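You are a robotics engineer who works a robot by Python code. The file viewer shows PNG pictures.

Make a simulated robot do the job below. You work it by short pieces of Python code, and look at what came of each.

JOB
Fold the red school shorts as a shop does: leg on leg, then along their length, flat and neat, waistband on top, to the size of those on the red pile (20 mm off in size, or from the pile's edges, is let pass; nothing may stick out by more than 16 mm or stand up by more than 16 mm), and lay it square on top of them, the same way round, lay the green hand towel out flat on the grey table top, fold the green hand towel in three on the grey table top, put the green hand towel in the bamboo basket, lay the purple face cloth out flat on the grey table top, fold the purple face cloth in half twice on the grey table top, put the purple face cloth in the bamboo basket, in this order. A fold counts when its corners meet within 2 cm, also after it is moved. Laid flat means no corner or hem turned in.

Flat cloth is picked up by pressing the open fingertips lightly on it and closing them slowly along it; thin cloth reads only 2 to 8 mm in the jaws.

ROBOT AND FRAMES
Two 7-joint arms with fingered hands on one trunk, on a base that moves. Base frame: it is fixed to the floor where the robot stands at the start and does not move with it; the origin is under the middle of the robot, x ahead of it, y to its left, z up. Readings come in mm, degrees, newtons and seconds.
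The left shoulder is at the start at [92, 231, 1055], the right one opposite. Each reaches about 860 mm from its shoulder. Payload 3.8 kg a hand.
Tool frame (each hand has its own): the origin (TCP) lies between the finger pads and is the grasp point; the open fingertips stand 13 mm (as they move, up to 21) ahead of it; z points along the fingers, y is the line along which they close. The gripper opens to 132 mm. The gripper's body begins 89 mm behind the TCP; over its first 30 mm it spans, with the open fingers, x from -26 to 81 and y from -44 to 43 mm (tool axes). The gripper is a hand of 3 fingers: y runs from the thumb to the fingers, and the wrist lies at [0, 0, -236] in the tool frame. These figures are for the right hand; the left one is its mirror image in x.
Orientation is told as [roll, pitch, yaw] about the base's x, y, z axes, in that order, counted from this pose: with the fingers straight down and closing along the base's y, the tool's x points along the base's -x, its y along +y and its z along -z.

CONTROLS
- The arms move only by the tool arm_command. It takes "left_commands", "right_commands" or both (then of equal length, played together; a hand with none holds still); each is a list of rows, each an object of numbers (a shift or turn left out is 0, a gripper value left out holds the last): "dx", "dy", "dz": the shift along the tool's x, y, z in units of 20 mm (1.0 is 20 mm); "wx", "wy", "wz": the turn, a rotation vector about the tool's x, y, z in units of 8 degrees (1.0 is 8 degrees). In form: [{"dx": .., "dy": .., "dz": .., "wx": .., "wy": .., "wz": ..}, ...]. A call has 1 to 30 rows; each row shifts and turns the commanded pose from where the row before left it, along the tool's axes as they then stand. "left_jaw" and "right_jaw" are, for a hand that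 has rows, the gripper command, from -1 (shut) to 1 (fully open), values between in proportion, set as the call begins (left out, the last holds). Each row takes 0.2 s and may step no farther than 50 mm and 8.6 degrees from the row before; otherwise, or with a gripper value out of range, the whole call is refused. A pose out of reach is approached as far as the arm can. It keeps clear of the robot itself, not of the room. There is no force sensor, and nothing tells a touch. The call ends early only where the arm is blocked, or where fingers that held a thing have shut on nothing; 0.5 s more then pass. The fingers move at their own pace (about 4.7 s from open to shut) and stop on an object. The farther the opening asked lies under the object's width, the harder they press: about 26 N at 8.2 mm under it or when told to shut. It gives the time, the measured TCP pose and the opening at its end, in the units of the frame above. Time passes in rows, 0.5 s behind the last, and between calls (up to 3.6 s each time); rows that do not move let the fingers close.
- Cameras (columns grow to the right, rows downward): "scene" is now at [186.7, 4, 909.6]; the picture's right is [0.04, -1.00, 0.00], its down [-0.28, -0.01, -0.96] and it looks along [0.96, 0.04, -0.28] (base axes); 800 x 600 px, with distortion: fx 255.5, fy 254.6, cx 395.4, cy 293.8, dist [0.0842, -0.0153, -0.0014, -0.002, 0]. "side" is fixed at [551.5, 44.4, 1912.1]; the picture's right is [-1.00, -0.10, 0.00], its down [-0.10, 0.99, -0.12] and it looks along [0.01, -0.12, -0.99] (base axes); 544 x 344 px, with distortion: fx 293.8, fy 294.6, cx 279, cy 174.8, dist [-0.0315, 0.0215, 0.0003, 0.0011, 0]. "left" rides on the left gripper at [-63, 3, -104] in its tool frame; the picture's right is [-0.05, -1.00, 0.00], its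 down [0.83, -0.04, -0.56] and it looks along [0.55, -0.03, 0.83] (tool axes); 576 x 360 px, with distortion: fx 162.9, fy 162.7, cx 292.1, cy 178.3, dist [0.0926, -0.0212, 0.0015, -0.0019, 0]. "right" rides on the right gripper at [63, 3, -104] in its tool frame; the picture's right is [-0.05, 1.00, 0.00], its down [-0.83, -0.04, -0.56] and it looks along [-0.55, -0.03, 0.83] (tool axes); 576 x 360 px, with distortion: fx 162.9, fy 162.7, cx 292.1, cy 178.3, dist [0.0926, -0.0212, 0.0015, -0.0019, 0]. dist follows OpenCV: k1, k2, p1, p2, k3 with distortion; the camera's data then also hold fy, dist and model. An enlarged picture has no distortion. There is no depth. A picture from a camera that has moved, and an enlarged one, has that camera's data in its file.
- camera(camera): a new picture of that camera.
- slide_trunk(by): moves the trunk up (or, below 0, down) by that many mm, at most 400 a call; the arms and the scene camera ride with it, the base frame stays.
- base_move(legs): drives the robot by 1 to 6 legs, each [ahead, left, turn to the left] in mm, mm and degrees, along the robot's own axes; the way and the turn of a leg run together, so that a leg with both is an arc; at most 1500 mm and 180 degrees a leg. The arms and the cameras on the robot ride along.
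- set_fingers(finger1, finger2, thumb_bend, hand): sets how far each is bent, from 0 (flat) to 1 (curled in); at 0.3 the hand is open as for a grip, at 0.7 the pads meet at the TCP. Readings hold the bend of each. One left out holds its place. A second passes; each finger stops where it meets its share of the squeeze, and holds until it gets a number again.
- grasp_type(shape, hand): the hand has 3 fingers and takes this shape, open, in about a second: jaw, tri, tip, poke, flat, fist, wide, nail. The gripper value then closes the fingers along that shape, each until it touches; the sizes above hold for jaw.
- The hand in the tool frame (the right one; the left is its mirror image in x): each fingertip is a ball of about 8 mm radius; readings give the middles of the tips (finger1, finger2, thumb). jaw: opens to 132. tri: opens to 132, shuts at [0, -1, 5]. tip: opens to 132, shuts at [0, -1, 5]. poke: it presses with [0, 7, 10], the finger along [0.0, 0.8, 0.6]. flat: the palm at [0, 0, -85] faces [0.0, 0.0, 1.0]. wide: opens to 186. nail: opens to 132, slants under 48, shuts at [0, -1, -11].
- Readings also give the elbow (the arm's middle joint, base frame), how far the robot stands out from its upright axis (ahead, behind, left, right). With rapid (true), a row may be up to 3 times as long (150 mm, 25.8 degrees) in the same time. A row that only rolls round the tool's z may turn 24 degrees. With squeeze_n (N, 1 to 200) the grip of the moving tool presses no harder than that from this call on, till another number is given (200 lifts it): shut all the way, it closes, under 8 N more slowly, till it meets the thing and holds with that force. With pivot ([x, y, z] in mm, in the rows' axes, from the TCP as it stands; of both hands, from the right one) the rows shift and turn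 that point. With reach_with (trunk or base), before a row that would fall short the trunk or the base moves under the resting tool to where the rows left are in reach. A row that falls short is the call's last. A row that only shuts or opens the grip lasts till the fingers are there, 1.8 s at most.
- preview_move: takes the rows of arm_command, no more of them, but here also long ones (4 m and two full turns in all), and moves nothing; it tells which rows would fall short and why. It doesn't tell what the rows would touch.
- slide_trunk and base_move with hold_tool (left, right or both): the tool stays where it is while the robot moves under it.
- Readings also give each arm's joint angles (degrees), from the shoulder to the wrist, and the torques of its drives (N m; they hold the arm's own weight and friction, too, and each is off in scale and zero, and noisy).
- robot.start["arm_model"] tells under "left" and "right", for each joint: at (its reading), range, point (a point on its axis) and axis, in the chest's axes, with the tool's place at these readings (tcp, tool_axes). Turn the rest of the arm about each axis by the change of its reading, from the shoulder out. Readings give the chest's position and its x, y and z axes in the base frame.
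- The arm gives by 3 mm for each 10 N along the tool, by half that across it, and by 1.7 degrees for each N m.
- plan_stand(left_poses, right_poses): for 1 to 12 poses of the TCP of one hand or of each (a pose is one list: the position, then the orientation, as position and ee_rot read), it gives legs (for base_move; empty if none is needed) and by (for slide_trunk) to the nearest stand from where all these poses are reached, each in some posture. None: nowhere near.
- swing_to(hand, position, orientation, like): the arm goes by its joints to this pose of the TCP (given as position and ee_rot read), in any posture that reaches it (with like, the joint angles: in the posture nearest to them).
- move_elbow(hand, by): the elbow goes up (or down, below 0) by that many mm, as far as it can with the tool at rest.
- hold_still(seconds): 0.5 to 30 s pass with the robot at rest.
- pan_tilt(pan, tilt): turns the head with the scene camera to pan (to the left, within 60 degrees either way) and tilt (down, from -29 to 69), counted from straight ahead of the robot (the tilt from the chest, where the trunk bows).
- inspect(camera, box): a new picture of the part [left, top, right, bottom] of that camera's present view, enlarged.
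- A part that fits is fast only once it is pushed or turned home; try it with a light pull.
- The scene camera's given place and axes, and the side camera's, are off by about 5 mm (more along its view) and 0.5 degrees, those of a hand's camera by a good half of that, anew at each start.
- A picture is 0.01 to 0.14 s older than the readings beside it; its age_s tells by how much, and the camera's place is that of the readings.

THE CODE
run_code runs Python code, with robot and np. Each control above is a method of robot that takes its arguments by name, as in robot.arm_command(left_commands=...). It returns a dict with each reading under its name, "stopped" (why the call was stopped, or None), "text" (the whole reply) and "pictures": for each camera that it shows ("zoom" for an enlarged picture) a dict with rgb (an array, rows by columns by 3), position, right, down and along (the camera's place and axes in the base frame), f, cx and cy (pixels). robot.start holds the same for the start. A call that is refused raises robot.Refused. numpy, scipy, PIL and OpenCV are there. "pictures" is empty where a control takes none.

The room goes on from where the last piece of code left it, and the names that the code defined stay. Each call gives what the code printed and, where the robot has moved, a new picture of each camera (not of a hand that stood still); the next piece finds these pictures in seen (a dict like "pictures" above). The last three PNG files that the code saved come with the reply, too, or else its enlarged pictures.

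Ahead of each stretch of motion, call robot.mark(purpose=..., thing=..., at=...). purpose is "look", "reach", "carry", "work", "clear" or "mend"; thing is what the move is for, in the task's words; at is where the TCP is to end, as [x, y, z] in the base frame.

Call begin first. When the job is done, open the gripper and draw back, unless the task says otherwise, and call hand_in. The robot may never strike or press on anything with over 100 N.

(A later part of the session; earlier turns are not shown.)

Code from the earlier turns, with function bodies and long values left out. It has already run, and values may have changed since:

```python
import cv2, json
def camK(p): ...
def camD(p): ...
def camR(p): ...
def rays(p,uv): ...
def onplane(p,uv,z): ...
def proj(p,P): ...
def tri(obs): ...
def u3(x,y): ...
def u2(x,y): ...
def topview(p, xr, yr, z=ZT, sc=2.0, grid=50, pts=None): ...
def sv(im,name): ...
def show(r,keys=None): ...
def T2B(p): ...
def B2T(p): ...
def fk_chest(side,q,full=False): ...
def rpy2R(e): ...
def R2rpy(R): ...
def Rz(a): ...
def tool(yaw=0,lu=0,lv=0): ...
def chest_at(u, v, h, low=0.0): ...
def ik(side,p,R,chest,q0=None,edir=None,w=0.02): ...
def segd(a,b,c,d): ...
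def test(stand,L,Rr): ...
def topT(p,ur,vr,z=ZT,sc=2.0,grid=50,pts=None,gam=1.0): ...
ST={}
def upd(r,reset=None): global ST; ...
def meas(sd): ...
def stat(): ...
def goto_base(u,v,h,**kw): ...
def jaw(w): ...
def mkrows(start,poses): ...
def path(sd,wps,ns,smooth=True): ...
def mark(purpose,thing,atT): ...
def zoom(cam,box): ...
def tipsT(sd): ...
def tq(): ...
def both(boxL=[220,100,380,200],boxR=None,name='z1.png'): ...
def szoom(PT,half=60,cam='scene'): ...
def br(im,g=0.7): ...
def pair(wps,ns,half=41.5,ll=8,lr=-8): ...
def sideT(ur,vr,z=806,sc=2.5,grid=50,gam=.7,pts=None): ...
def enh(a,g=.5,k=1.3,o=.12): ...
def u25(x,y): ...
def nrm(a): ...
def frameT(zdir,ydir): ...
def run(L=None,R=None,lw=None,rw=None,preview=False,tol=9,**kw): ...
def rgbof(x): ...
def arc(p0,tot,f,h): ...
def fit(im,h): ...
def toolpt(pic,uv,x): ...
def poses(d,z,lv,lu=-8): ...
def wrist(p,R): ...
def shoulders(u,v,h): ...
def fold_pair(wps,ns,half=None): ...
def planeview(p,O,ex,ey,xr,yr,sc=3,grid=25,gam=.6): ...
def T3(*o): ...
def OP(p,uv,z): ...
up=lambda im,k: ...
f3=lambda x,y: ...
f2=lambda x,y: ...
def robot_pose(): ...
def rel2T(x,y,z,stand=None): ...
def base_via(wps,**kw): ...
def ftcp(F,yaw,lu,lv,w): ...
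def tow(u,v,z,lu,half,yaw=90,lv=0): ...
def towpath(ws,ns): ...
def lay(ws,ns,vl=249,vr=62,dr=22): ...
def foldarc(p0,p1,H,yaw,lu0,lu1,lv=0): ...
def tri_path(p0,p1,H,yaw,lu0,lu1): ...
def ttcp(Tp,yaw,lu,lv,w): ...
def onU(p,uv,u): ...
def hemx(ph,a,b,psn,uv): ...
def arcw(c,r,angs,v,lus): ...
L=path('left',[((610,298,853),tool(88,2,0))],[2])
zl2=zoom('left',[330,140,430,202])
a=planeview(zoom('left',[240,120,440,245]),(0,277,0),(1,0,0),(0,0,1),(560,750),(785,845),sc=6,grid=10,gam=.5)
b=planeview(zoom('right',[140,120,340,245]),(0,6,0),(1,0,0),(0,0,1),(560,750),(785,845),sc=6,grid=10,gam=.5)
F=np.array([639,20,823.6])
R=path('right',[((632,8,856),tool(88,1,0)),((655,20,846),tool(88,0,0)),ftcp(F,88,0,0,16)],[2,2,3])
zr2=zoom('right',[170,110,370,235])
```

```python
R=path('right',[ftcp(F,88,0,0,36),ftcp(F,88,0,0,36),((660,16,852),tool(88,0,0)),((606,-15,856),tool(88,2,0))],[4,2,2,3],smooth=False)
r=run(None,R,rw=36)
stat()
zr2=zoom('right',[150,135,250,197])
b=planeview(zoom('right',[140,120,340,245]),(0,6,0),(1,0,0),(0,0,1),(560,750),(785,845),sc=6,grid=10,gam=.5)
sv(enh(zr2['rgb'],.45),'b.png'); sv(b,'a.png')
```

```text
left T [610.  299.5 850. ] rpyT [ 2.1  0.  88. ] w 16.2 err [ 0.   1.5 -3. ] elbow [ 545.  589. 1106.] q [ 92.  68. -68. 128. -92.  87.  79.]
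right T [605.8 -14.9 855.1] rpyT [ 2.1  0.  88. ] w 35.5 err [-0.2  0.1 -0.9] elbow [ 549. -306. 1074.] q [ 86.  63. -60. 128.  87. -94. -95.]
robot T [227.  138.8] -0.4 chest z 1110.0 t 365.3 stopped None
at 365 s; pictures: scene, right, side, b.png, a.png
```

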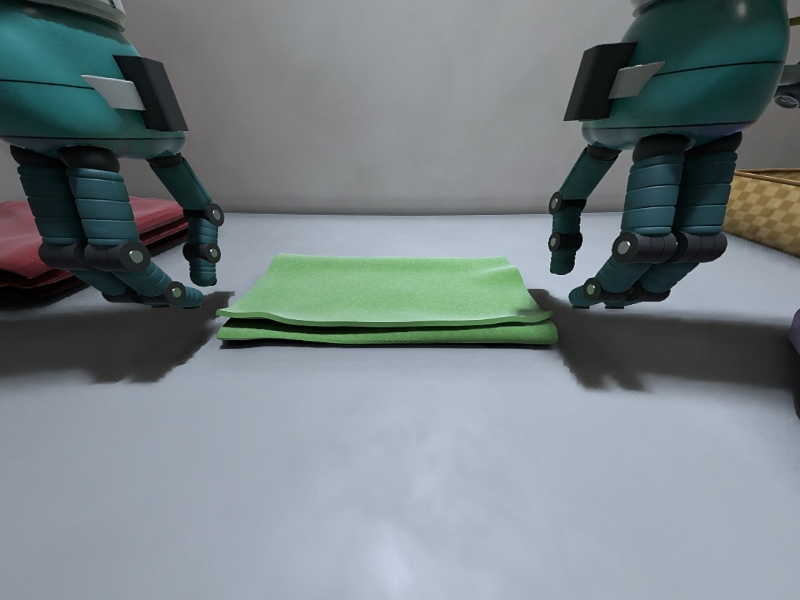

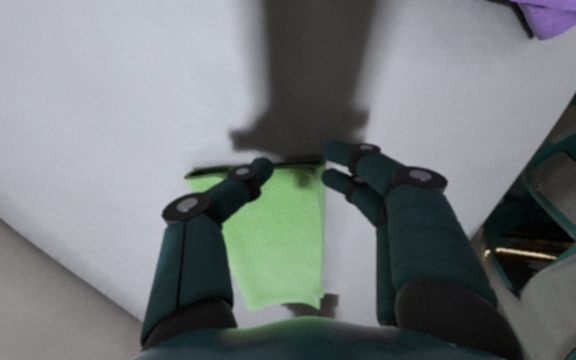

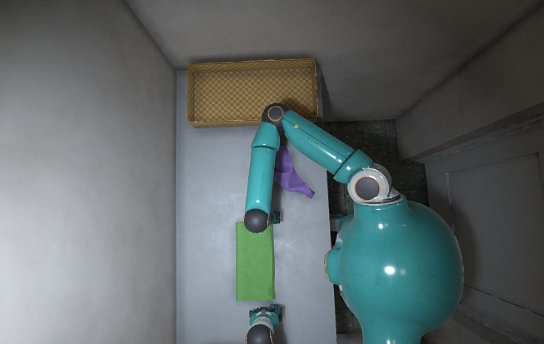

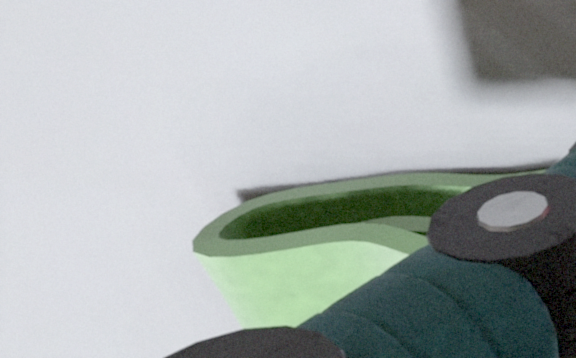

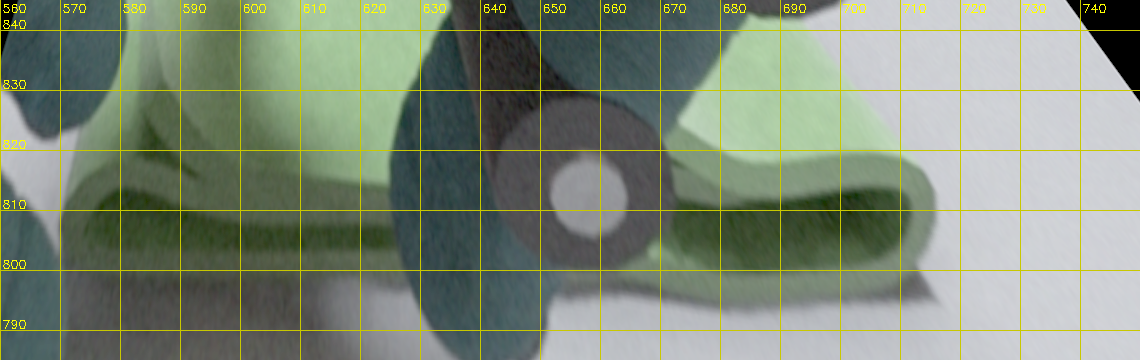

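```python
zs=zoom('scene',[200,180,600,380]); sv(br(zs['rgb']),'a.png')
zR=zoom('scene',[470,250,570,355]); zr3=zoom('right',[255,140,355,202])
sv(np.hstack([enh(zR['rgb']),cv2.resize(enh(zr3['rgb'],.45),(969,602))]),'b.png')
sv(sideT((540,780),(-40,320),z=812,sc=3,grid=20),'c.png')
```

```text
at 365 s; pictures: a.png, b.png, c.png
```

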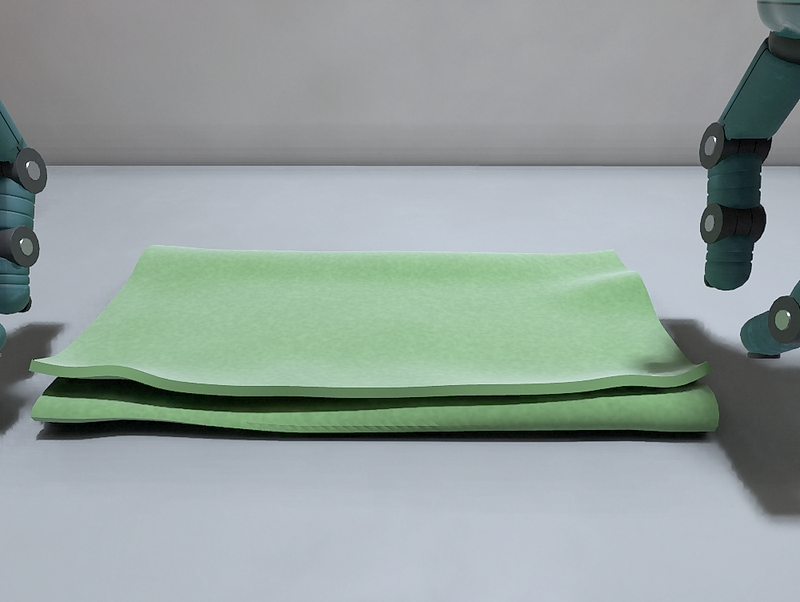

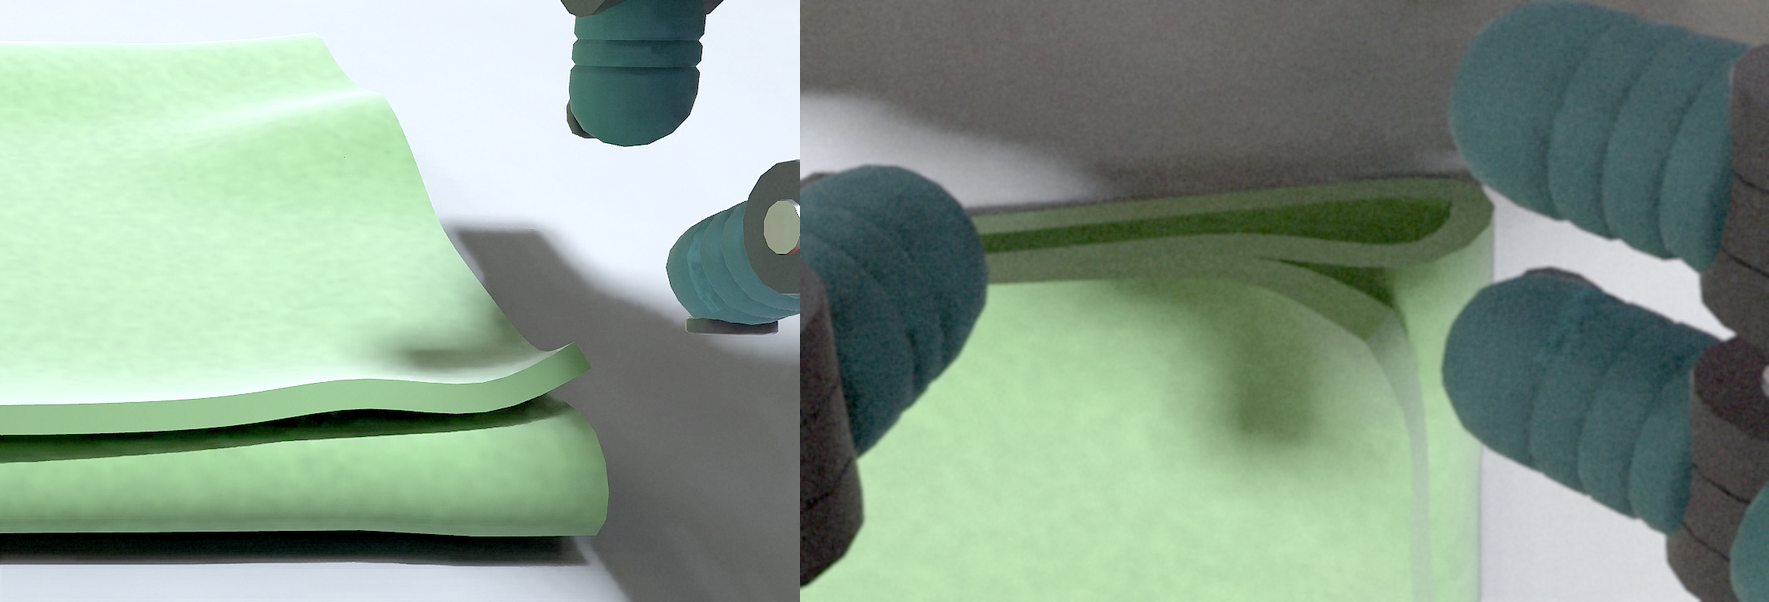

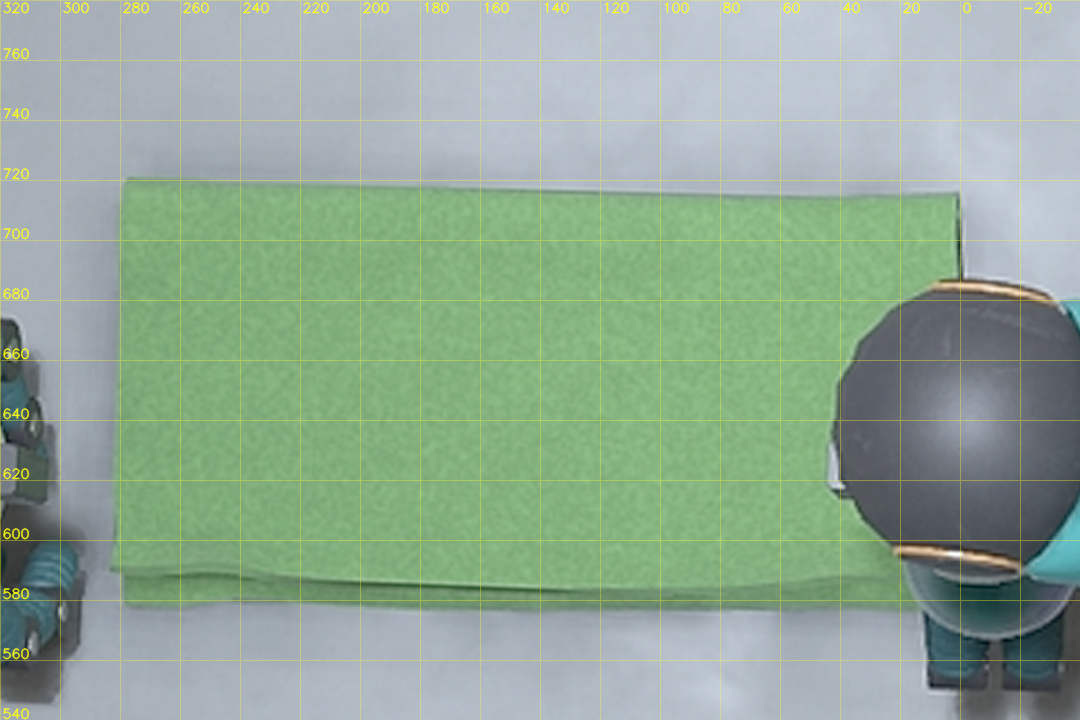

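```python
print({k:v for k,v in ST.items() if not k.startswith(('left_','right_'))})
zb=zoom('side',[175,45,330,140]); sv(br(zb['rgb']),'a.png'); print(zb['rgb'].shape)
sv(topT(zb,(360,920),(-640,-330),z=875,sc=2,grid=20,gam=.7),'b.png')
sv(topT(zb,(360,920),(-640,-330),z=806,sc=2,grid=20,gam=.7),'c.png')
```

```text
{'stopped': None, 'time_s': 365.3, 'trunk travel left (down, up)': [-409.0, 73.0], 'robot x, y, heading': [205.5, 169.0, 7.6], 'stands out': [450.0, 280.0, 520.0, 510.0], 'chest position': [236.4, 170.7, 1110.0], 'chest axes': [[0.9147, 0.1235, -0.3848], [-0.1337, 0.991, 0.0001], [0.3814, 0.0514, 0.923]], 'head pan, tilt': [0.0, 34.1], "left joints allow a turn about the tool's z of": [250.0, -90.0], "right joints allow a turn about the tool's z of": [270.0, -70.0], 'right hand out of reach, approached as far as the arm can': 'row 2 (row 2: the arm is stretched; short by 8.0 mm and 4.0 degrees)'}
(346, 544, 3)
at 365 s; pictures: a.png, b.png, c.png
```

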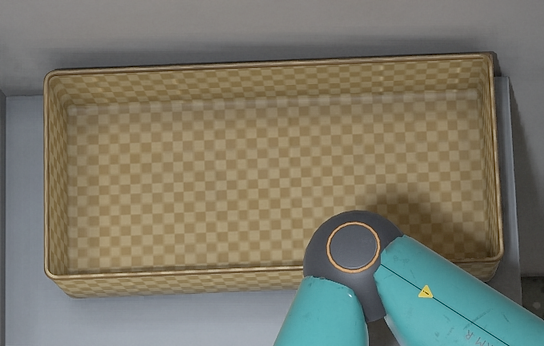

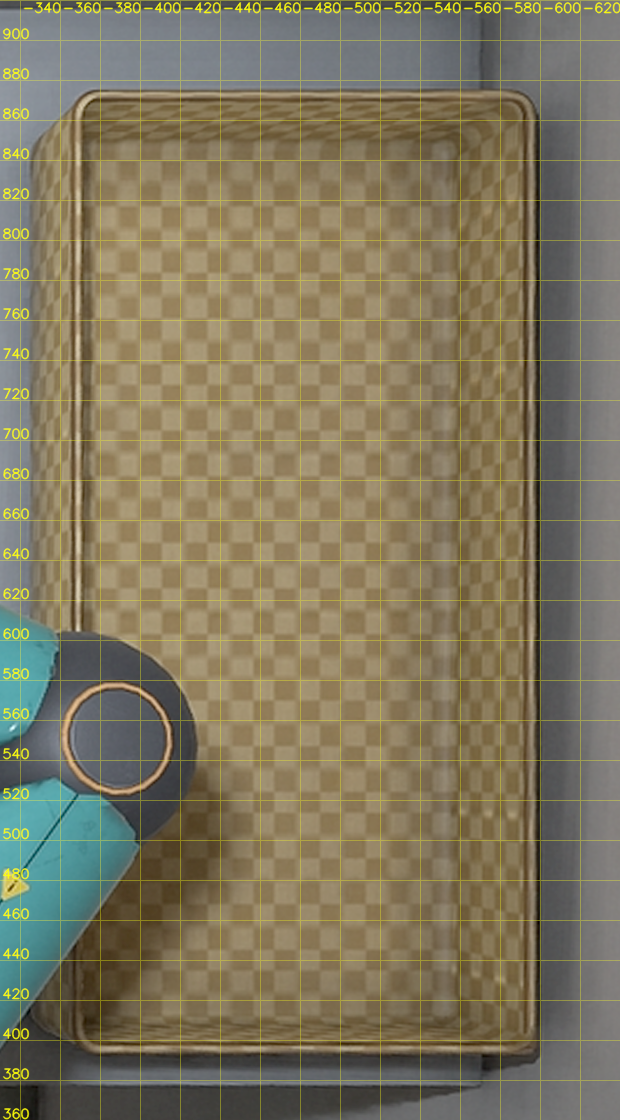

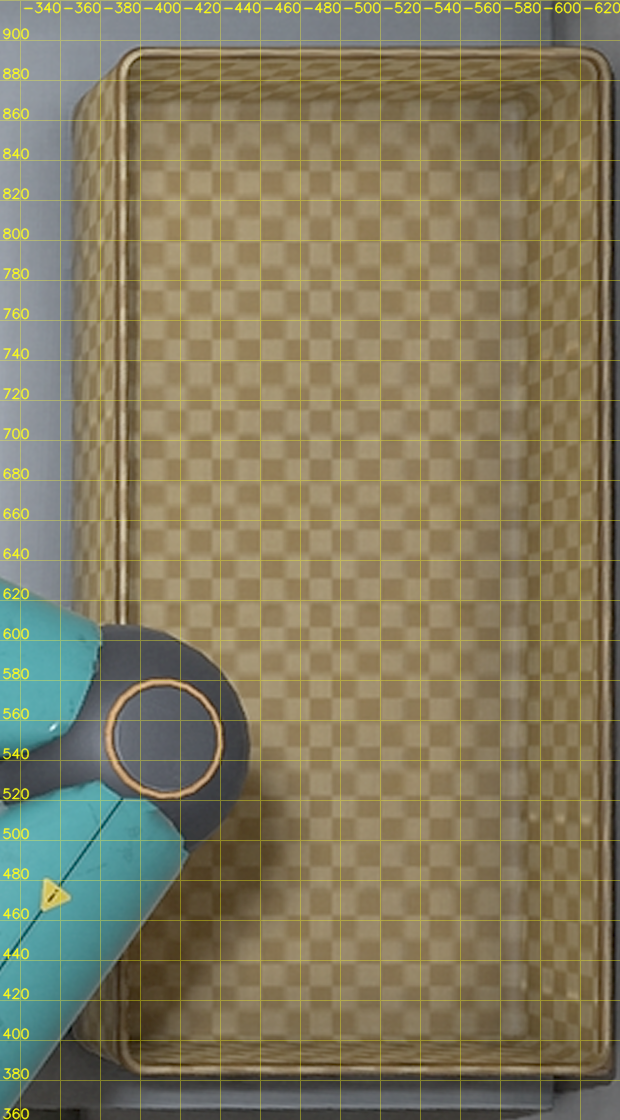

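```python
for stand in [(190,-100,-40),(190,-140,-45),(180,-170,-50),(200,-130,-30),(170,-120,-55)]:
    print(stand)
    for nm,(v,z,lv) in dict(C=(-480,1020,10),A=(-540,935,15),B=(-450,850,15)).items():
        print(' ',nm); test(stand,((674,v,z),tool(0,0,lv)),((448,v,z),tool(0,0,lv)))
```

```text
(190, -100, -40)
  C
  left err 0.2 [ 117.   27. -106.   50.  -54.   71.  -11.] elbow [ 598. -151. 1286.] wrist [ 674. -439. 1253.] headdist 387
  right err 0.0 [ 128.   53. -110.  109.  108.  -70.  -58.] elbow [ 193. -547. 1365.] wrist [ 448. -439. 1253.] headdist 346
  armdist 219
  A
  left err 0.7 [ 106.   11. -106.   24.  -53.   66.  -20.] elbow [ 555. -206. 1198.] wrist [ 674. -478. 1163.] headdist 310
  right err 0.0 [ 115.   52. -111.  106.   92.  -67.  -56.] elbow [ 202. -573. 1306.] wrist [ 448. -479. 1163.] headdist 368
  armdist 207
  B
  left err 0.1 [ 102.   31. -108.   65.  -68.   47.   -2.] elbow [ 638. -121. 1207.] wrist [ 674. -389. 1078.] headdist 388
  right err 0.1 [ 106.   39. -109.  109.   81.  -67.  -36.] elbow [ 262. -554. 1245.] wrist [ 448. -389. 1078.] headdist 284
  armdist 224
(190, -140, -45)
  C
  left err 0.1 [ 119.   44. -109.   73.  -58.   64.   -2.] elbow [ 641. -149. 1318.] wrist [ 674. -439. 1253.] headdist 444
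  right err 0.0 [ 129.   44. -107.  107.  110.  -69.  -55.] elbow [ 200. -558. 1371.] wrist [ 448. -439. 1253.] headdist 311
  armdist 225
  A
  left err 0.1 [ 109.   34. -108.   61.  -61.   55.   -4.] elbow [ 631. -196. 1252.] wrist [ 674. -479. 1163.] headdist 405
  right err 0.0 [ 117.   43. -109.  105.   93.  -68.  -53.] elbow [ 209. -588. 1307.] wrist [ 448. -479. 1163.] headdist 333
  armdist 224
  B
  left err 0.0 [ 102.   46. -110.   84.  -77.   43.    8.] elbow [ 676. -131. 1230.] wrist [ 674. -389. 1078.] headdist 420
  right err 0.1 [ 109.   29. -107.  107.   83.  -68.  -34.] elbow [ 269. -562. 1244.] wrist [ 448. -389. 1078.] headdist 254
  armdist 226
(180, -170, -50)
  C
  left err 0.0 [ 121.   57. -112.   86.  -61.   62.    2.] elbow [ 658. -151. 1333.] wrist [ 674. -439. 1253.] headdist 472
  right err 0.0 [ 131.   34. -105.  102.  113.  -69.  -56.] elbow [ 200. -555. 1372.] wrist [ 448. -439. 1253.] headdist 295
  armdist 226
  A
  left err 0.1 [ 110.   48. -110.   77.  -65.   51.    2.] elbow [ 657. -201. 1273.] wrist [ 674. -479. 1163.] headdist 446
  right err 0.0 [ 119.   33. -107.  100.   96.  -68.  -53.] elbow [ 209. -589. 1305.] wrist [ 448. -479. 1163.] headdist 313
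  armdist 226
  B
  left err 0.0 [ 102.   58. -113.   95.  -82.   40.   13.] elbow [ 690. -141. 1246.] wrist [ 674. -389. 1078.] headdist 439
  right err 0.1 [ 111.   19. -107.  101.   86.  -67.  -36.] elbow [ 265. -557. 1244.] wrist [ 448. -389. 1078.] headdist 239
  armdist 226
(200, -130, -30)
  C
  left err 0.2 [ 118.   17. -105.   44.  -51.   72.  -15.] elbow [ 575. -158. 1280.] wrist [ 674. -439. 1253.] headdist 348
  right err 0.0 [ 132.   64. -114.  122.  107.  -70.  -46.] elbow [ 224. -594. 1376.] wrist [ 448. -439. 1253.] headdist 323
  armdist 213
  A
  left err 4.1 [106.  -2. -99.  13. -58.  70. -26.] elbow [ 521. -215. 1181.] wrist [ 671. -474. 1163.] headdist 253
  right err 0.0 [ 118.   64. -116.  120.   89.  -68.  -44.] elbow [ 236. -621. 1320.] wrist [ 448. -479. 1163.] headdist 346
  armdist 196
  B
  left err 0.1 [ 103.   22. -107.   61.  -66.   49.   -7.] elbow [ 618. -122. 1201.] wrist [ 674. -389. 1078.] headdist 351
  right err 0.1 [ 105.   48. -110.  121.   77.  -69.  -23.] elbow [ 316. -596. 1249.] wrist [ 448. -389. 1078.] headdist 259
  armdist 222
(170, -120, -55)
  C
  left err 0.1 [ 118.   56. -112.   78.  -60.   64.    0.] elbow [ 650. -149. 1322.] wrist [ 674. -439. 1253.] headdist 482
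  right err 0.0 [ 129.   30. -105.   91.  113.  -70.  -68.] elbow [ 175. -504. 1355.] wrist [ 448. -439. 1253.] headdist 339
  armdist 225
  A
  left err 0.1 [ 107.   46. -110.   67.  -62.   53.   -1.] elbow [ 642. -197. 1260.] wrist [ 674. -479. 1163.] headdist 449
  right err 0.0 [ 117.   29. -107.   87.   98.  -68.  -66.] elbow [ 182. -532. 1290.] wrist [ 448. -479. 1163.] headdist 342
  armdist 225
  B
  left err 0.0 [ 101.   58. -113.   88.  -78.   41.   10.] elbow [ 681. -137. 1240.] wrist [ 674. -389. 1078.] headdist 458
  right err 0.1 [ 110.   18. -107.   92.   88.  -66.  -48.] elbow [ 225. -510. 1237.] wrist [ 448. -389. 1078.] headdist 270
  armdist 226
at 365 s; pictures: none, as the robot has not moved
```

```python
print(robot.start['text'][:2500])
sv(np.hstack([cv2.resize(br(robot.start['pictures']['side']['rgb'],.6),(949,600)),robot.start['pictures']['scene']['rgb']]),'a.png')
zb=zoom('side',[300,100,544,344]); sv(up(enh(zb['rgb'],.45),2),'b.png')
pl=robot.camera(camera='left')['pictures']['left']; pr=robot.camera(camera='right')['pictures']['right']
sv(np.vstack([up(enh(pl['rgb'],.45),2),up(enh(pr['rgb'],.45),2)]),'c.png')
```

```text
time_s: 0.0
left_position: [336.2, 155.8, 1084.4]
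left_ee_rot: [-0.2, -0.4, -0.1]
left_width: 131.9
left_shape: jaw
left_bend: [0.3, 0.3, 0.3]
left_fingertips: [[-12.3, 73.3, 5.5], [12.6, 74.5, 5.0], [-0.1, -75.8, 4.2]]
left_joint angles: [156.1, 77.6, -75.9, 118.8, -44.9, 103.2, -8.6]
left_joint torques: [9.48, -1.27, 3.71, -3.57, -0.09, 0.16, 0.04]
left_elbow: [272.1, 435.0, 1230.9]
right_position: [273.6, -123.7, 1151.3]
right_ee_rot: [0.4, 0.0, 0.3]
right_width: 131.9
right_shape: jaw
right_bend: [0.3, 0.3, 0.3]
right_fingertips: [[12.6, 74.1, 5.0], [-12.3, 74.0, 5.3], [0.5, -75.2, 4.5]]
right_joint angles: [162.0, 69.8, -66.0, 113.0, 145.9, -109.3, 3.5]
right_joint torques: [8.67, -1.03, 4.05, -4.84, 0.17, 0.01, 0.01]
right_elbow: [275.1, -397.8, 1265.2]
trunk travel left (down, up): [-338.0, 144.0]
robot x, y, heading: [0.1, -3.3, 0.1]
stands out: [420.0, 280.0, 500.0, 470.0]
chest position: [48.8, -0.1, 1037.4]
chest axes: [[0.8659, 0.0, -0.5002], [0.0, 1.0, 0.0], [0.5002, 0.0, 0.8659]]
head pan, tilt: [2.4, 16.1]
at 365 s; pictures: a.png, b.png, c.png
```

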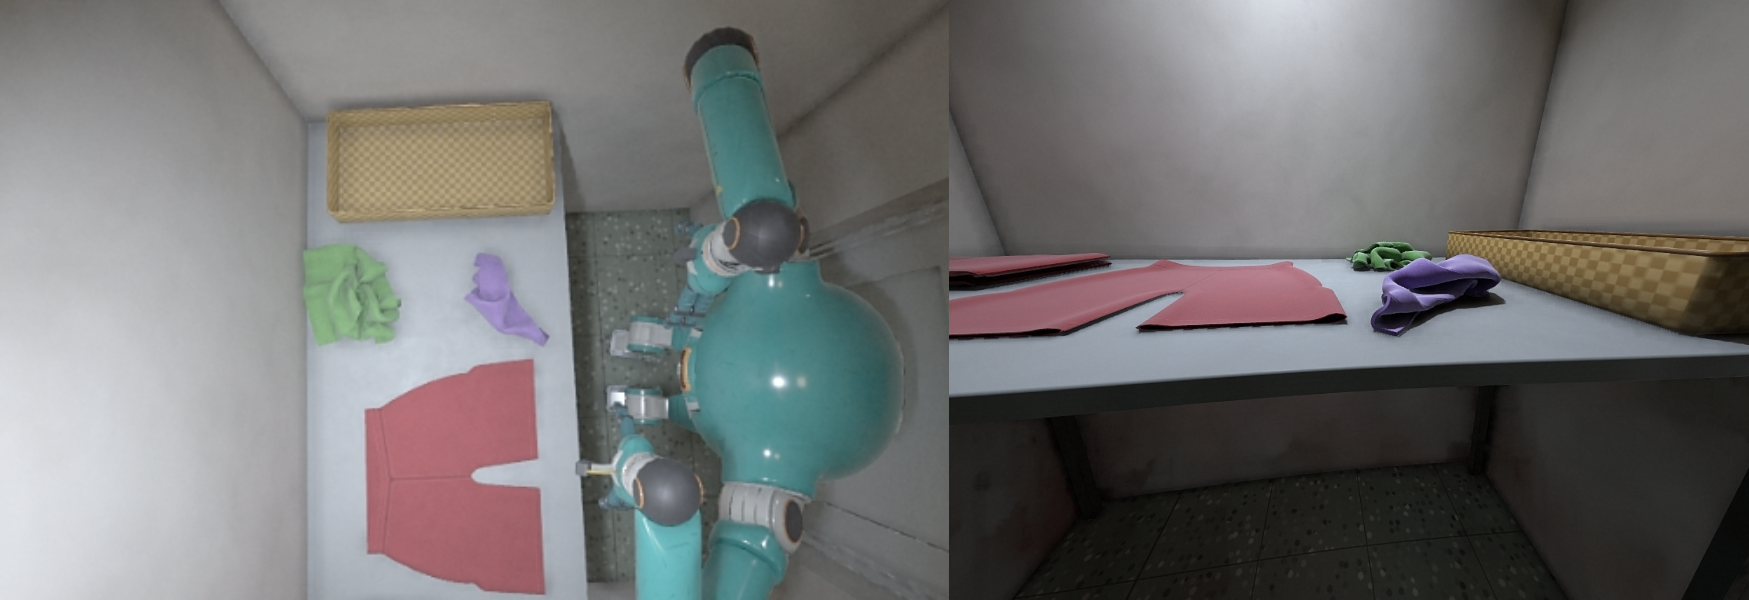

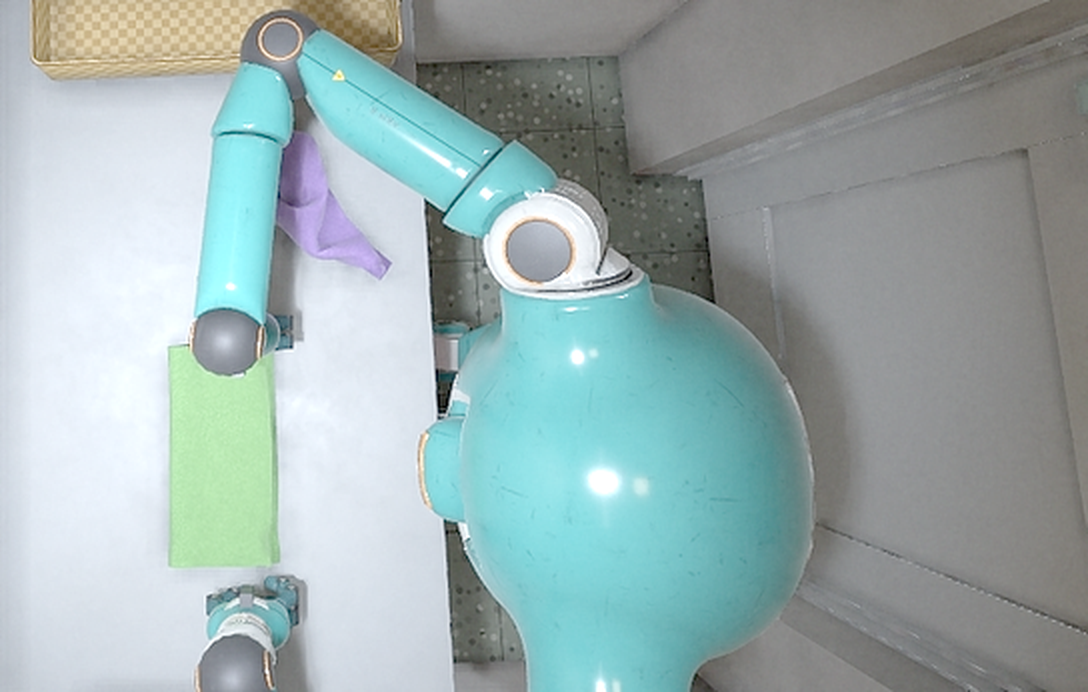

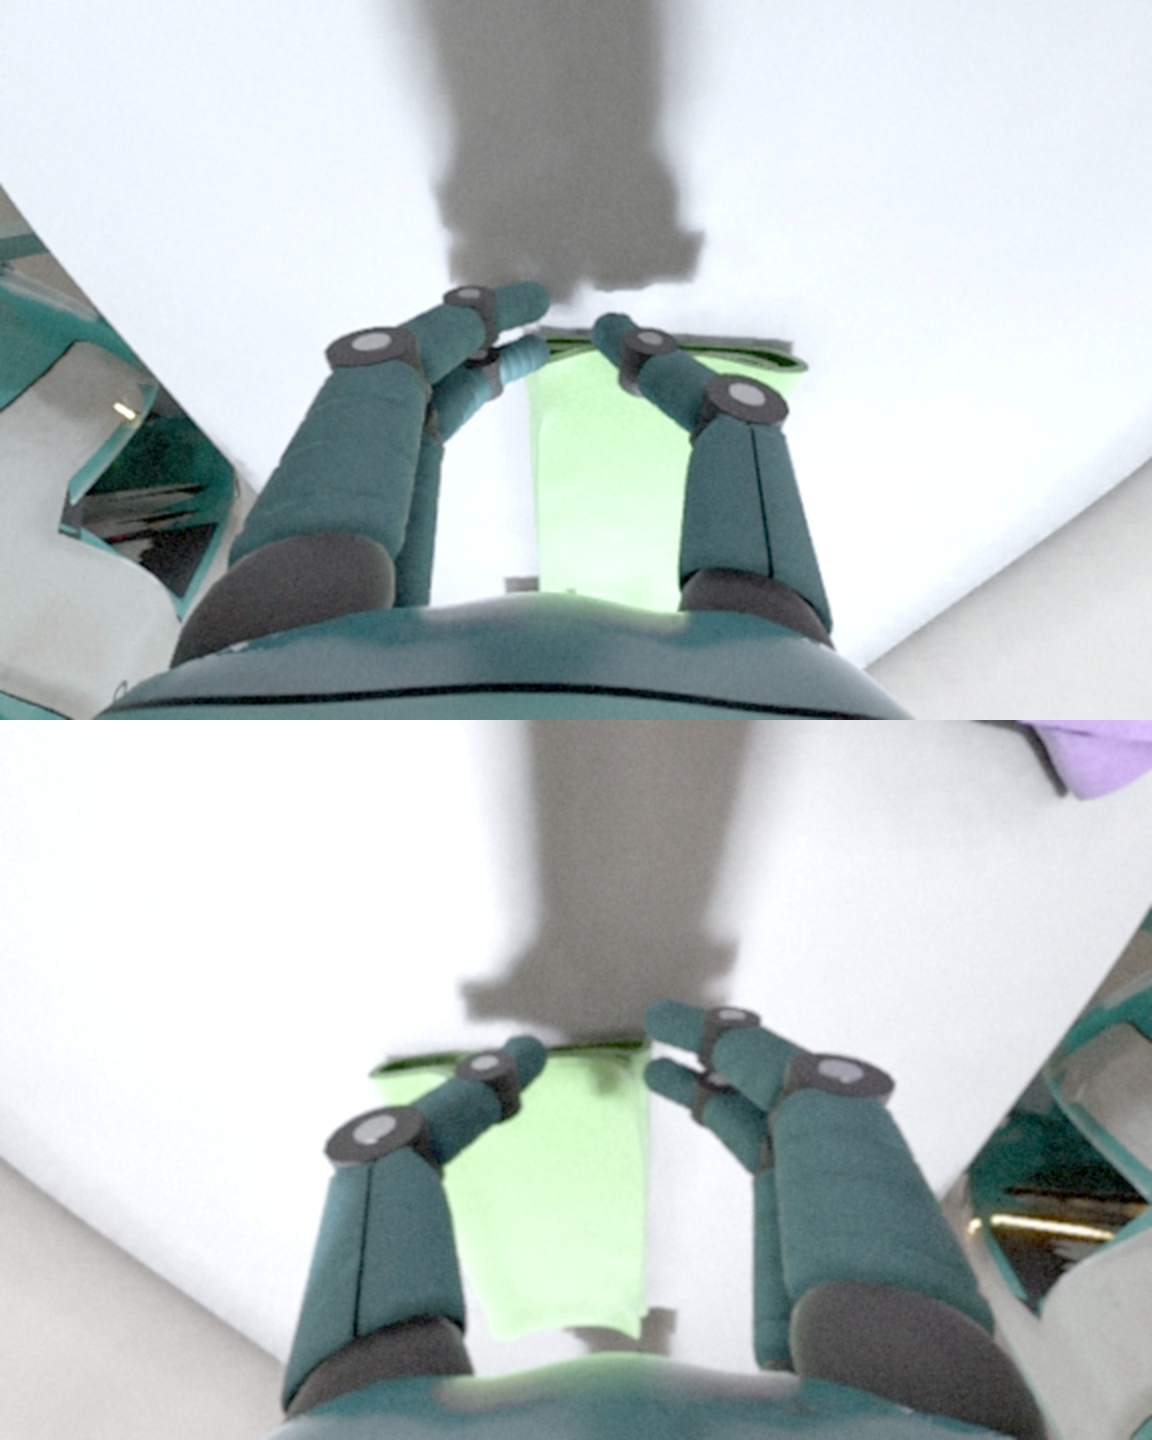

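```python
a=planeview(pl,(300,0,0),(0,1,0),(0,0,1),(-150,450),(550,1150),sc=1.3,grid=50,gam=.45)
b=planeview(pr,(300,0,0),(0,1,0),(0,0,1),(-150,450),(550,1150),sc=1.3,grid=50,gam=.45)
sv(np.hstack([a,b]),'a.png')
print(B2T(pl['position']),B2T(pr['position']))
```

```text
[613.4 362.5 954.6] [604.2 -77.7 959.7]
at 365 s; pictures: a.png
```

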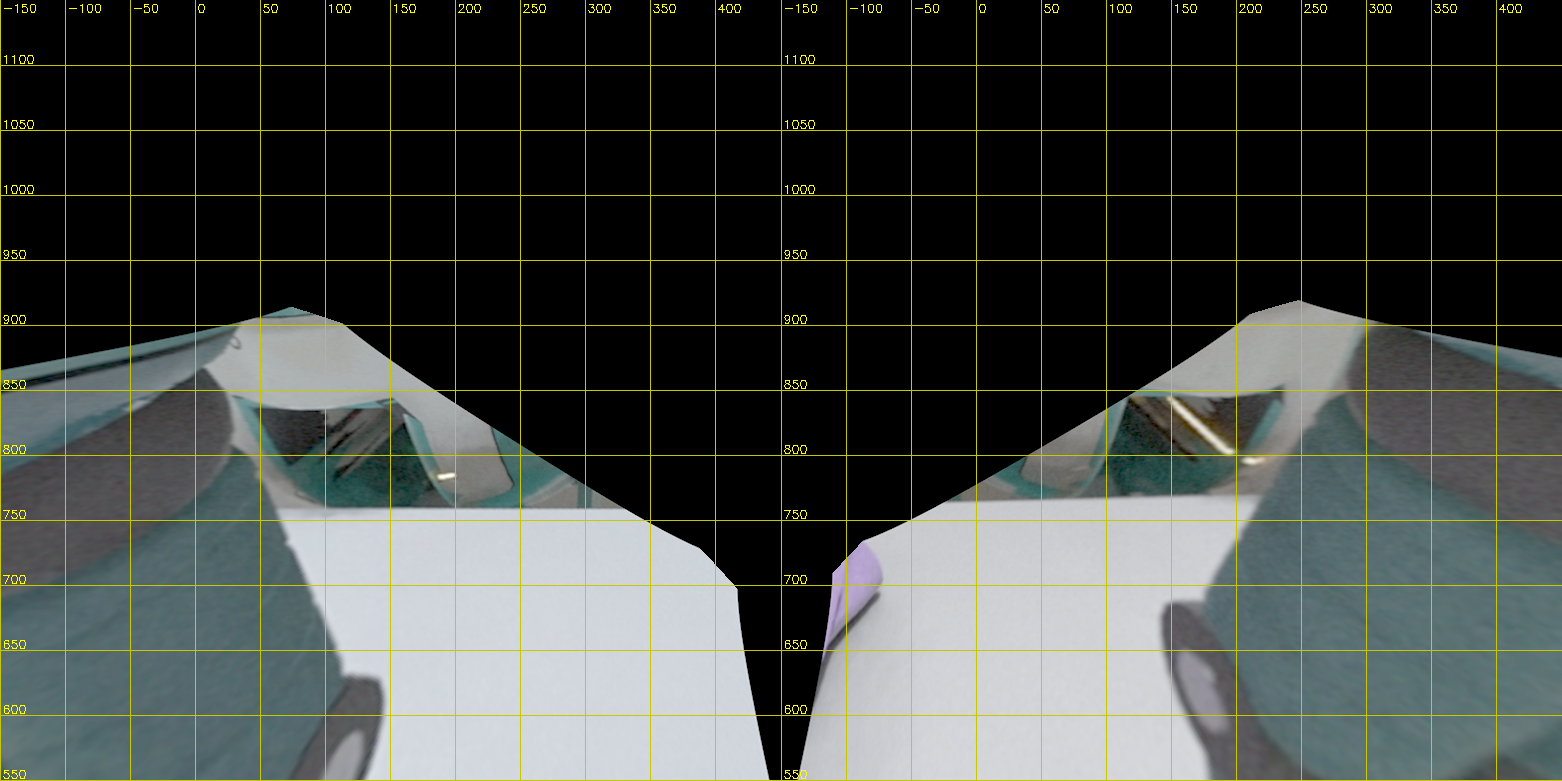

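```python
mark('reach','green hand towel',(584,33,823))
goto_base(155,118,0)
L=path('left',[((548,272,846),tool(89,-15,0))],[4])
R=path('right',[((548,-38,840),tool(89,-15,0))],[4])
r=run(L,R,lw=32,rw=32)
stat()
zr2=zoom('right',[150,130,290,217]); sv(up(enh(zr2['rgb'],.45),2),'b.png')
b=planeview(zoom('right',[130,110,350,247]),(0,6,0),(1,0,0),(0,0,1),(560,750),(785,845),sc=6,grid=10,gam=.5); sv(b,'a.png')
```

```text
left T [547.5 271.7 846.2] rpyT [-14.8  -0.4  88.9] w 31.9 err [-0.5 -0.3  0.2] elbow [ 467.  569. 1098.] q [  90.   68.  -70.  139. -112.   87.   92.]
right T [548.1 -37.7 840. ] rpyT [-15.2  -0.2  88.8] w 32.2 err [0.1 0.3 0. ] elbow [ 466. -336. 1065.] q [ 83.  64. -63. 138.  65. -92. -88.]
robot T [149.6 118.1] 0.1 chest z 1110.0 t 368.0 stopped None
at 368 s; pictures: scene, right, left, side, b.png, a.png
```

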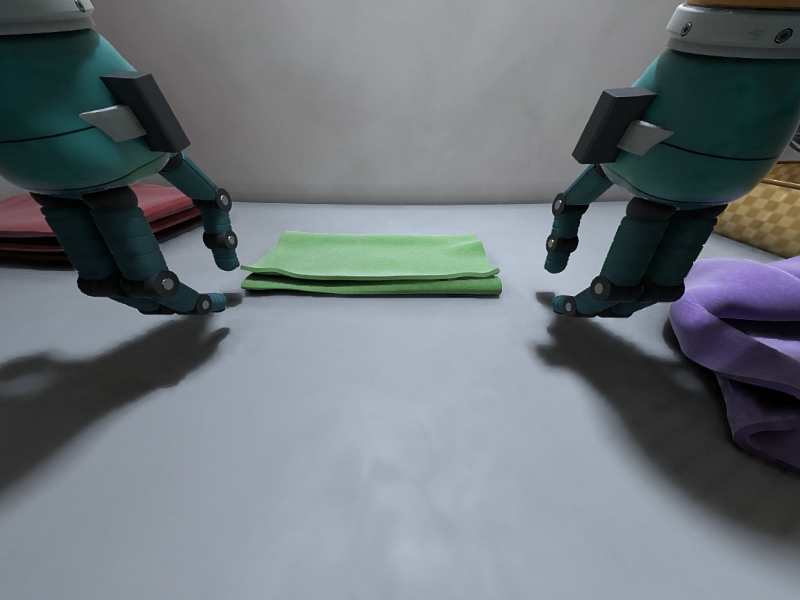

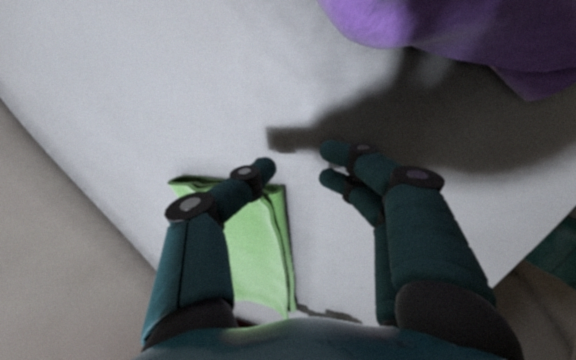

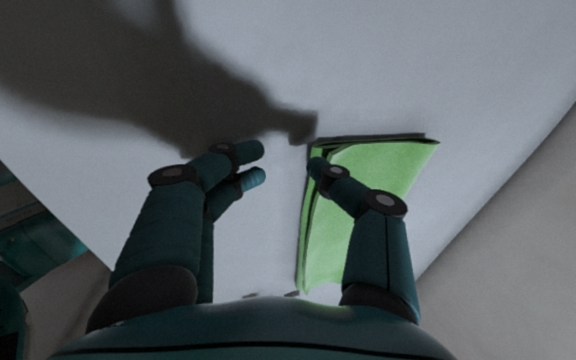

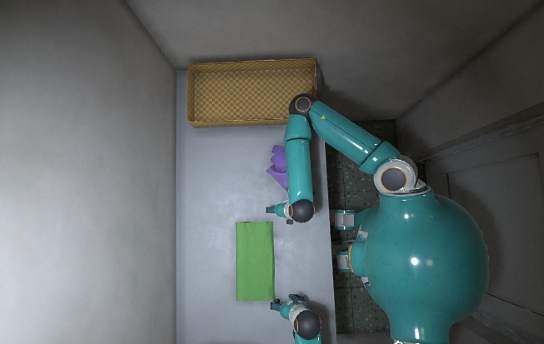

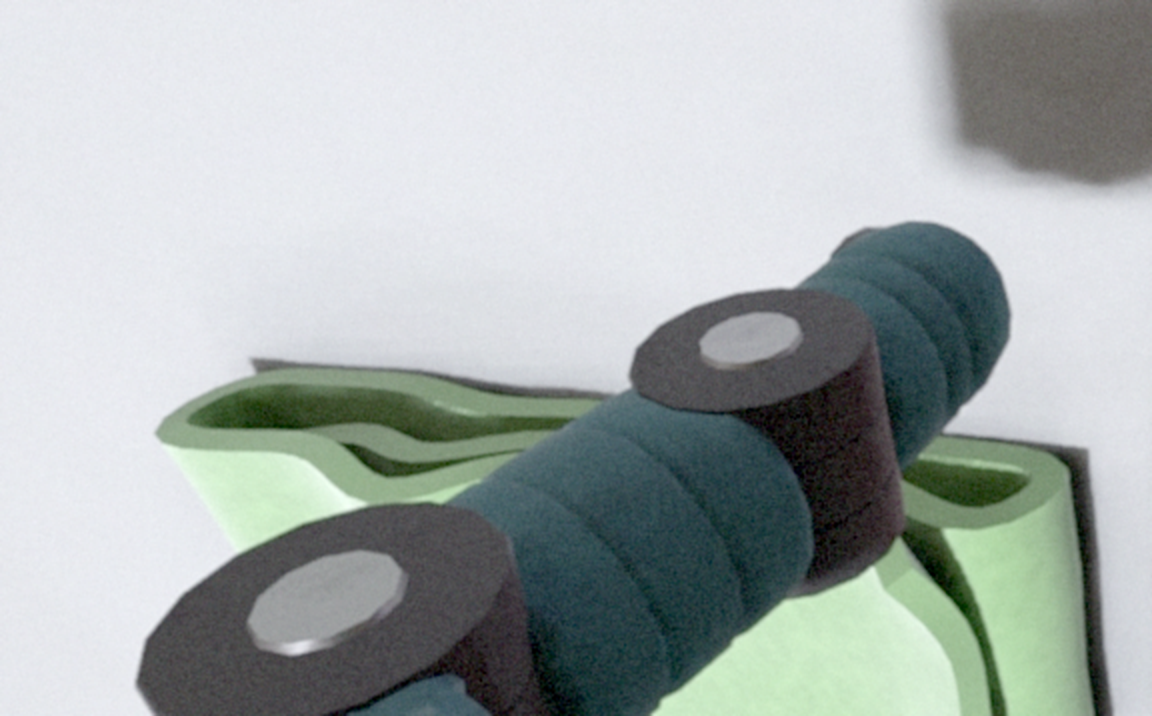

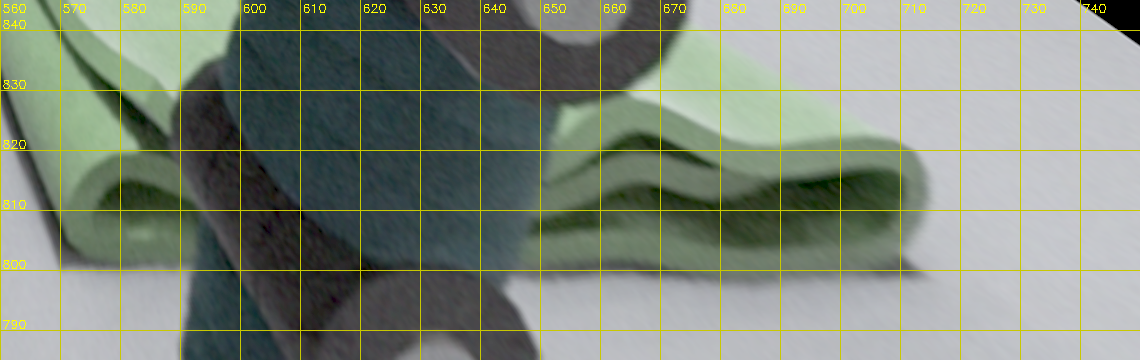

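```python
zs=zoom('scene',[220,210,520,320]); zl2=zoom('left',[290,125,370,175])
sv(br(zs['rgb']),'a.png'); sv(enh(zl2['rgb'],.45),'b.png')
pl=seen['left']
print('L nose',OP(pl,(309,146),810), OP(pl,(298,280),810))
pr=seen['right']
print('R nose',OP(pr,(284,188),810), OP(pr,(292,300),810))
sv(sideT((540,780),(-40,320),z=812,sc=3,grid=20),'c.png')
```

```text
L nose [[574.5 275.1 810. ]] [[577.1  24.  810. ]]
R nose [[568.5   3.8 810. ]] [[579.8 273.8 810. ]]
at 368 s; pictures: a.png, b.png, c.png
```

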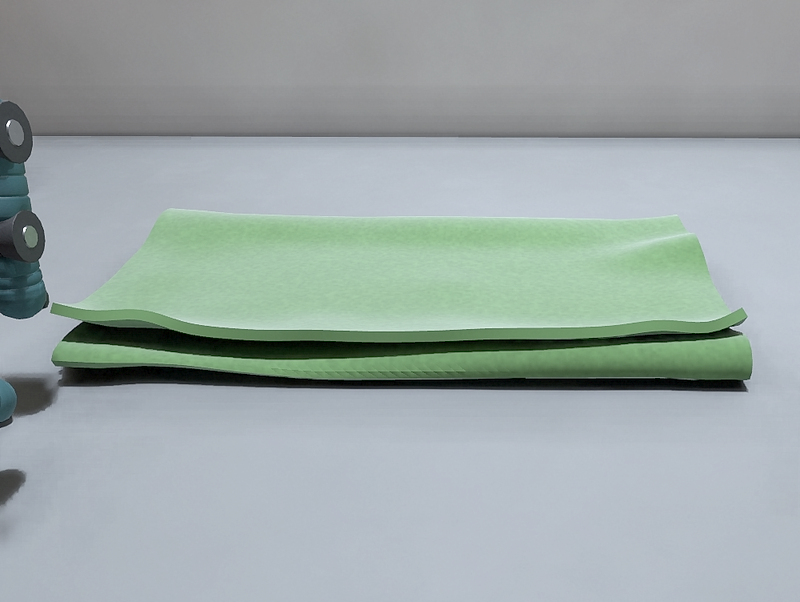

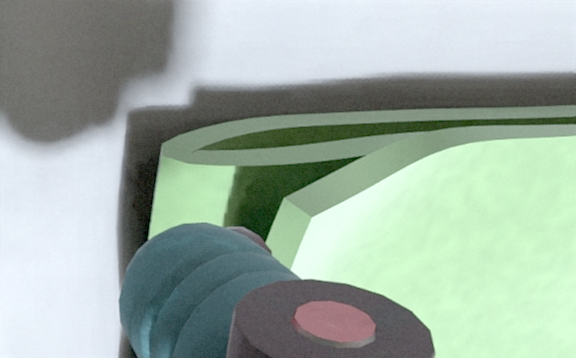

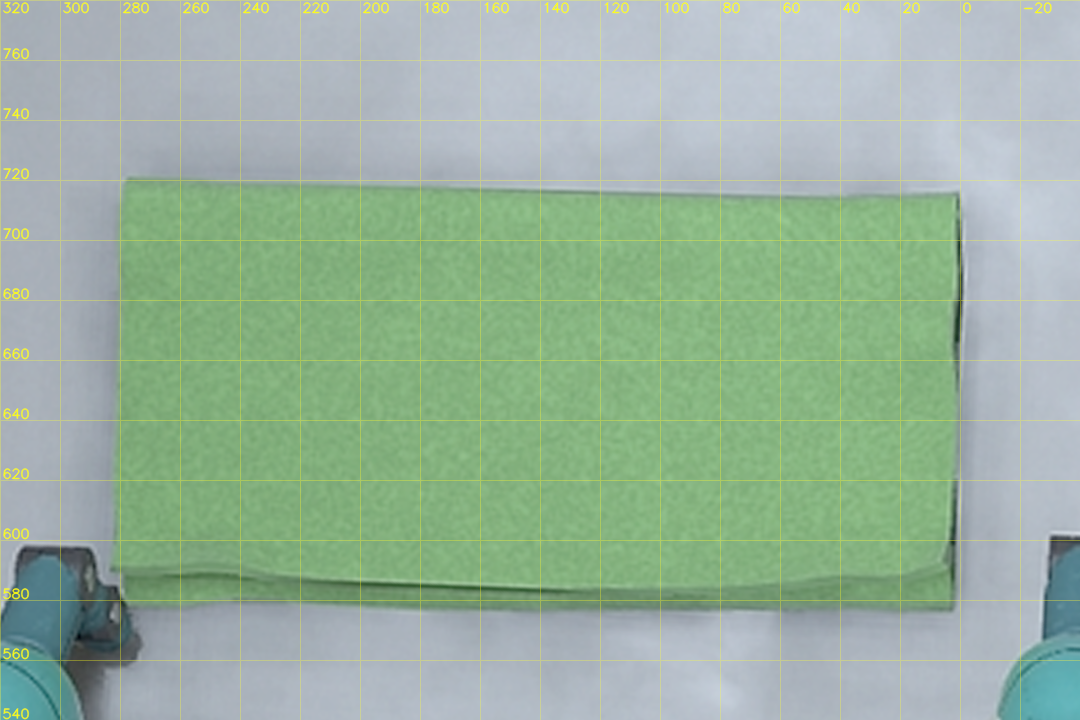

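```python
TL=np.array([612,250,827.]); TR=np.array([607,33,825.3])
pL,RL=ttcp(TL,89.3,-15,0,32); pR,RR_=ttcp(TR,89.3,-15,0,32)
print(pL,pR)
mark('reach','green hand towel',pR)
L=path('left',[((566,256,855),None),(pL+[0,0,20],RL),(pL,RL)],[2,2,3])
R=path('right',[((560,8,855),None),(pR+[0,0,20],RR_),(pR,RR_)],[2,2,3])
r=run(L,R)
stat()
for sd in('left','right'): print(sd,tipsT(sd).round(1))
zl2=zoom('left',[230,110,390,210]); zr2=zoom('right',[200,110,360,210])
sv(np.hstack([enh(zl2['rgb'],.45),enh(zr2['rgb'],.45)]),'b.png')
zs=zoom('scene',[220,210,520,330]); sv(br(zs['rgb']),'a.png')
```

```text
[586.8 250.3 824.4] [581.8  33.3 822.7]
left T [587.3 250.5 824.3] rpyT [-15.   -0.1  89.4] w 31.9 err [ 0.5  0.2 -0.1] elbow [ 486.  546. 1082.] q [  91.   62.  -72.  129. -115.   85.   88.]
right T [581.9  33.6 822.5] rpyT [-15.   -0.1  89.3] w 32.2 err [ 0.1  0.3 -0.2] elbow [ 509. -264. 1040.] q [ 88.  50. -67. 125.  62. -94. -87.]
robot T [149.6 118.1] 0.1 chest z 1109.5 t 369.7 stopped None
left [[565.5 262.6 812.9]
 [565.5 238.4 812.8]
 [611.5 249.8 826.6]]
right [[559.8  22.2 811.3]
 [560.3  45.5 811.9]
 [607.   33.4 825.3]]
at 370 s; pictures: scene, right, left, side, b.png, a.png
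```

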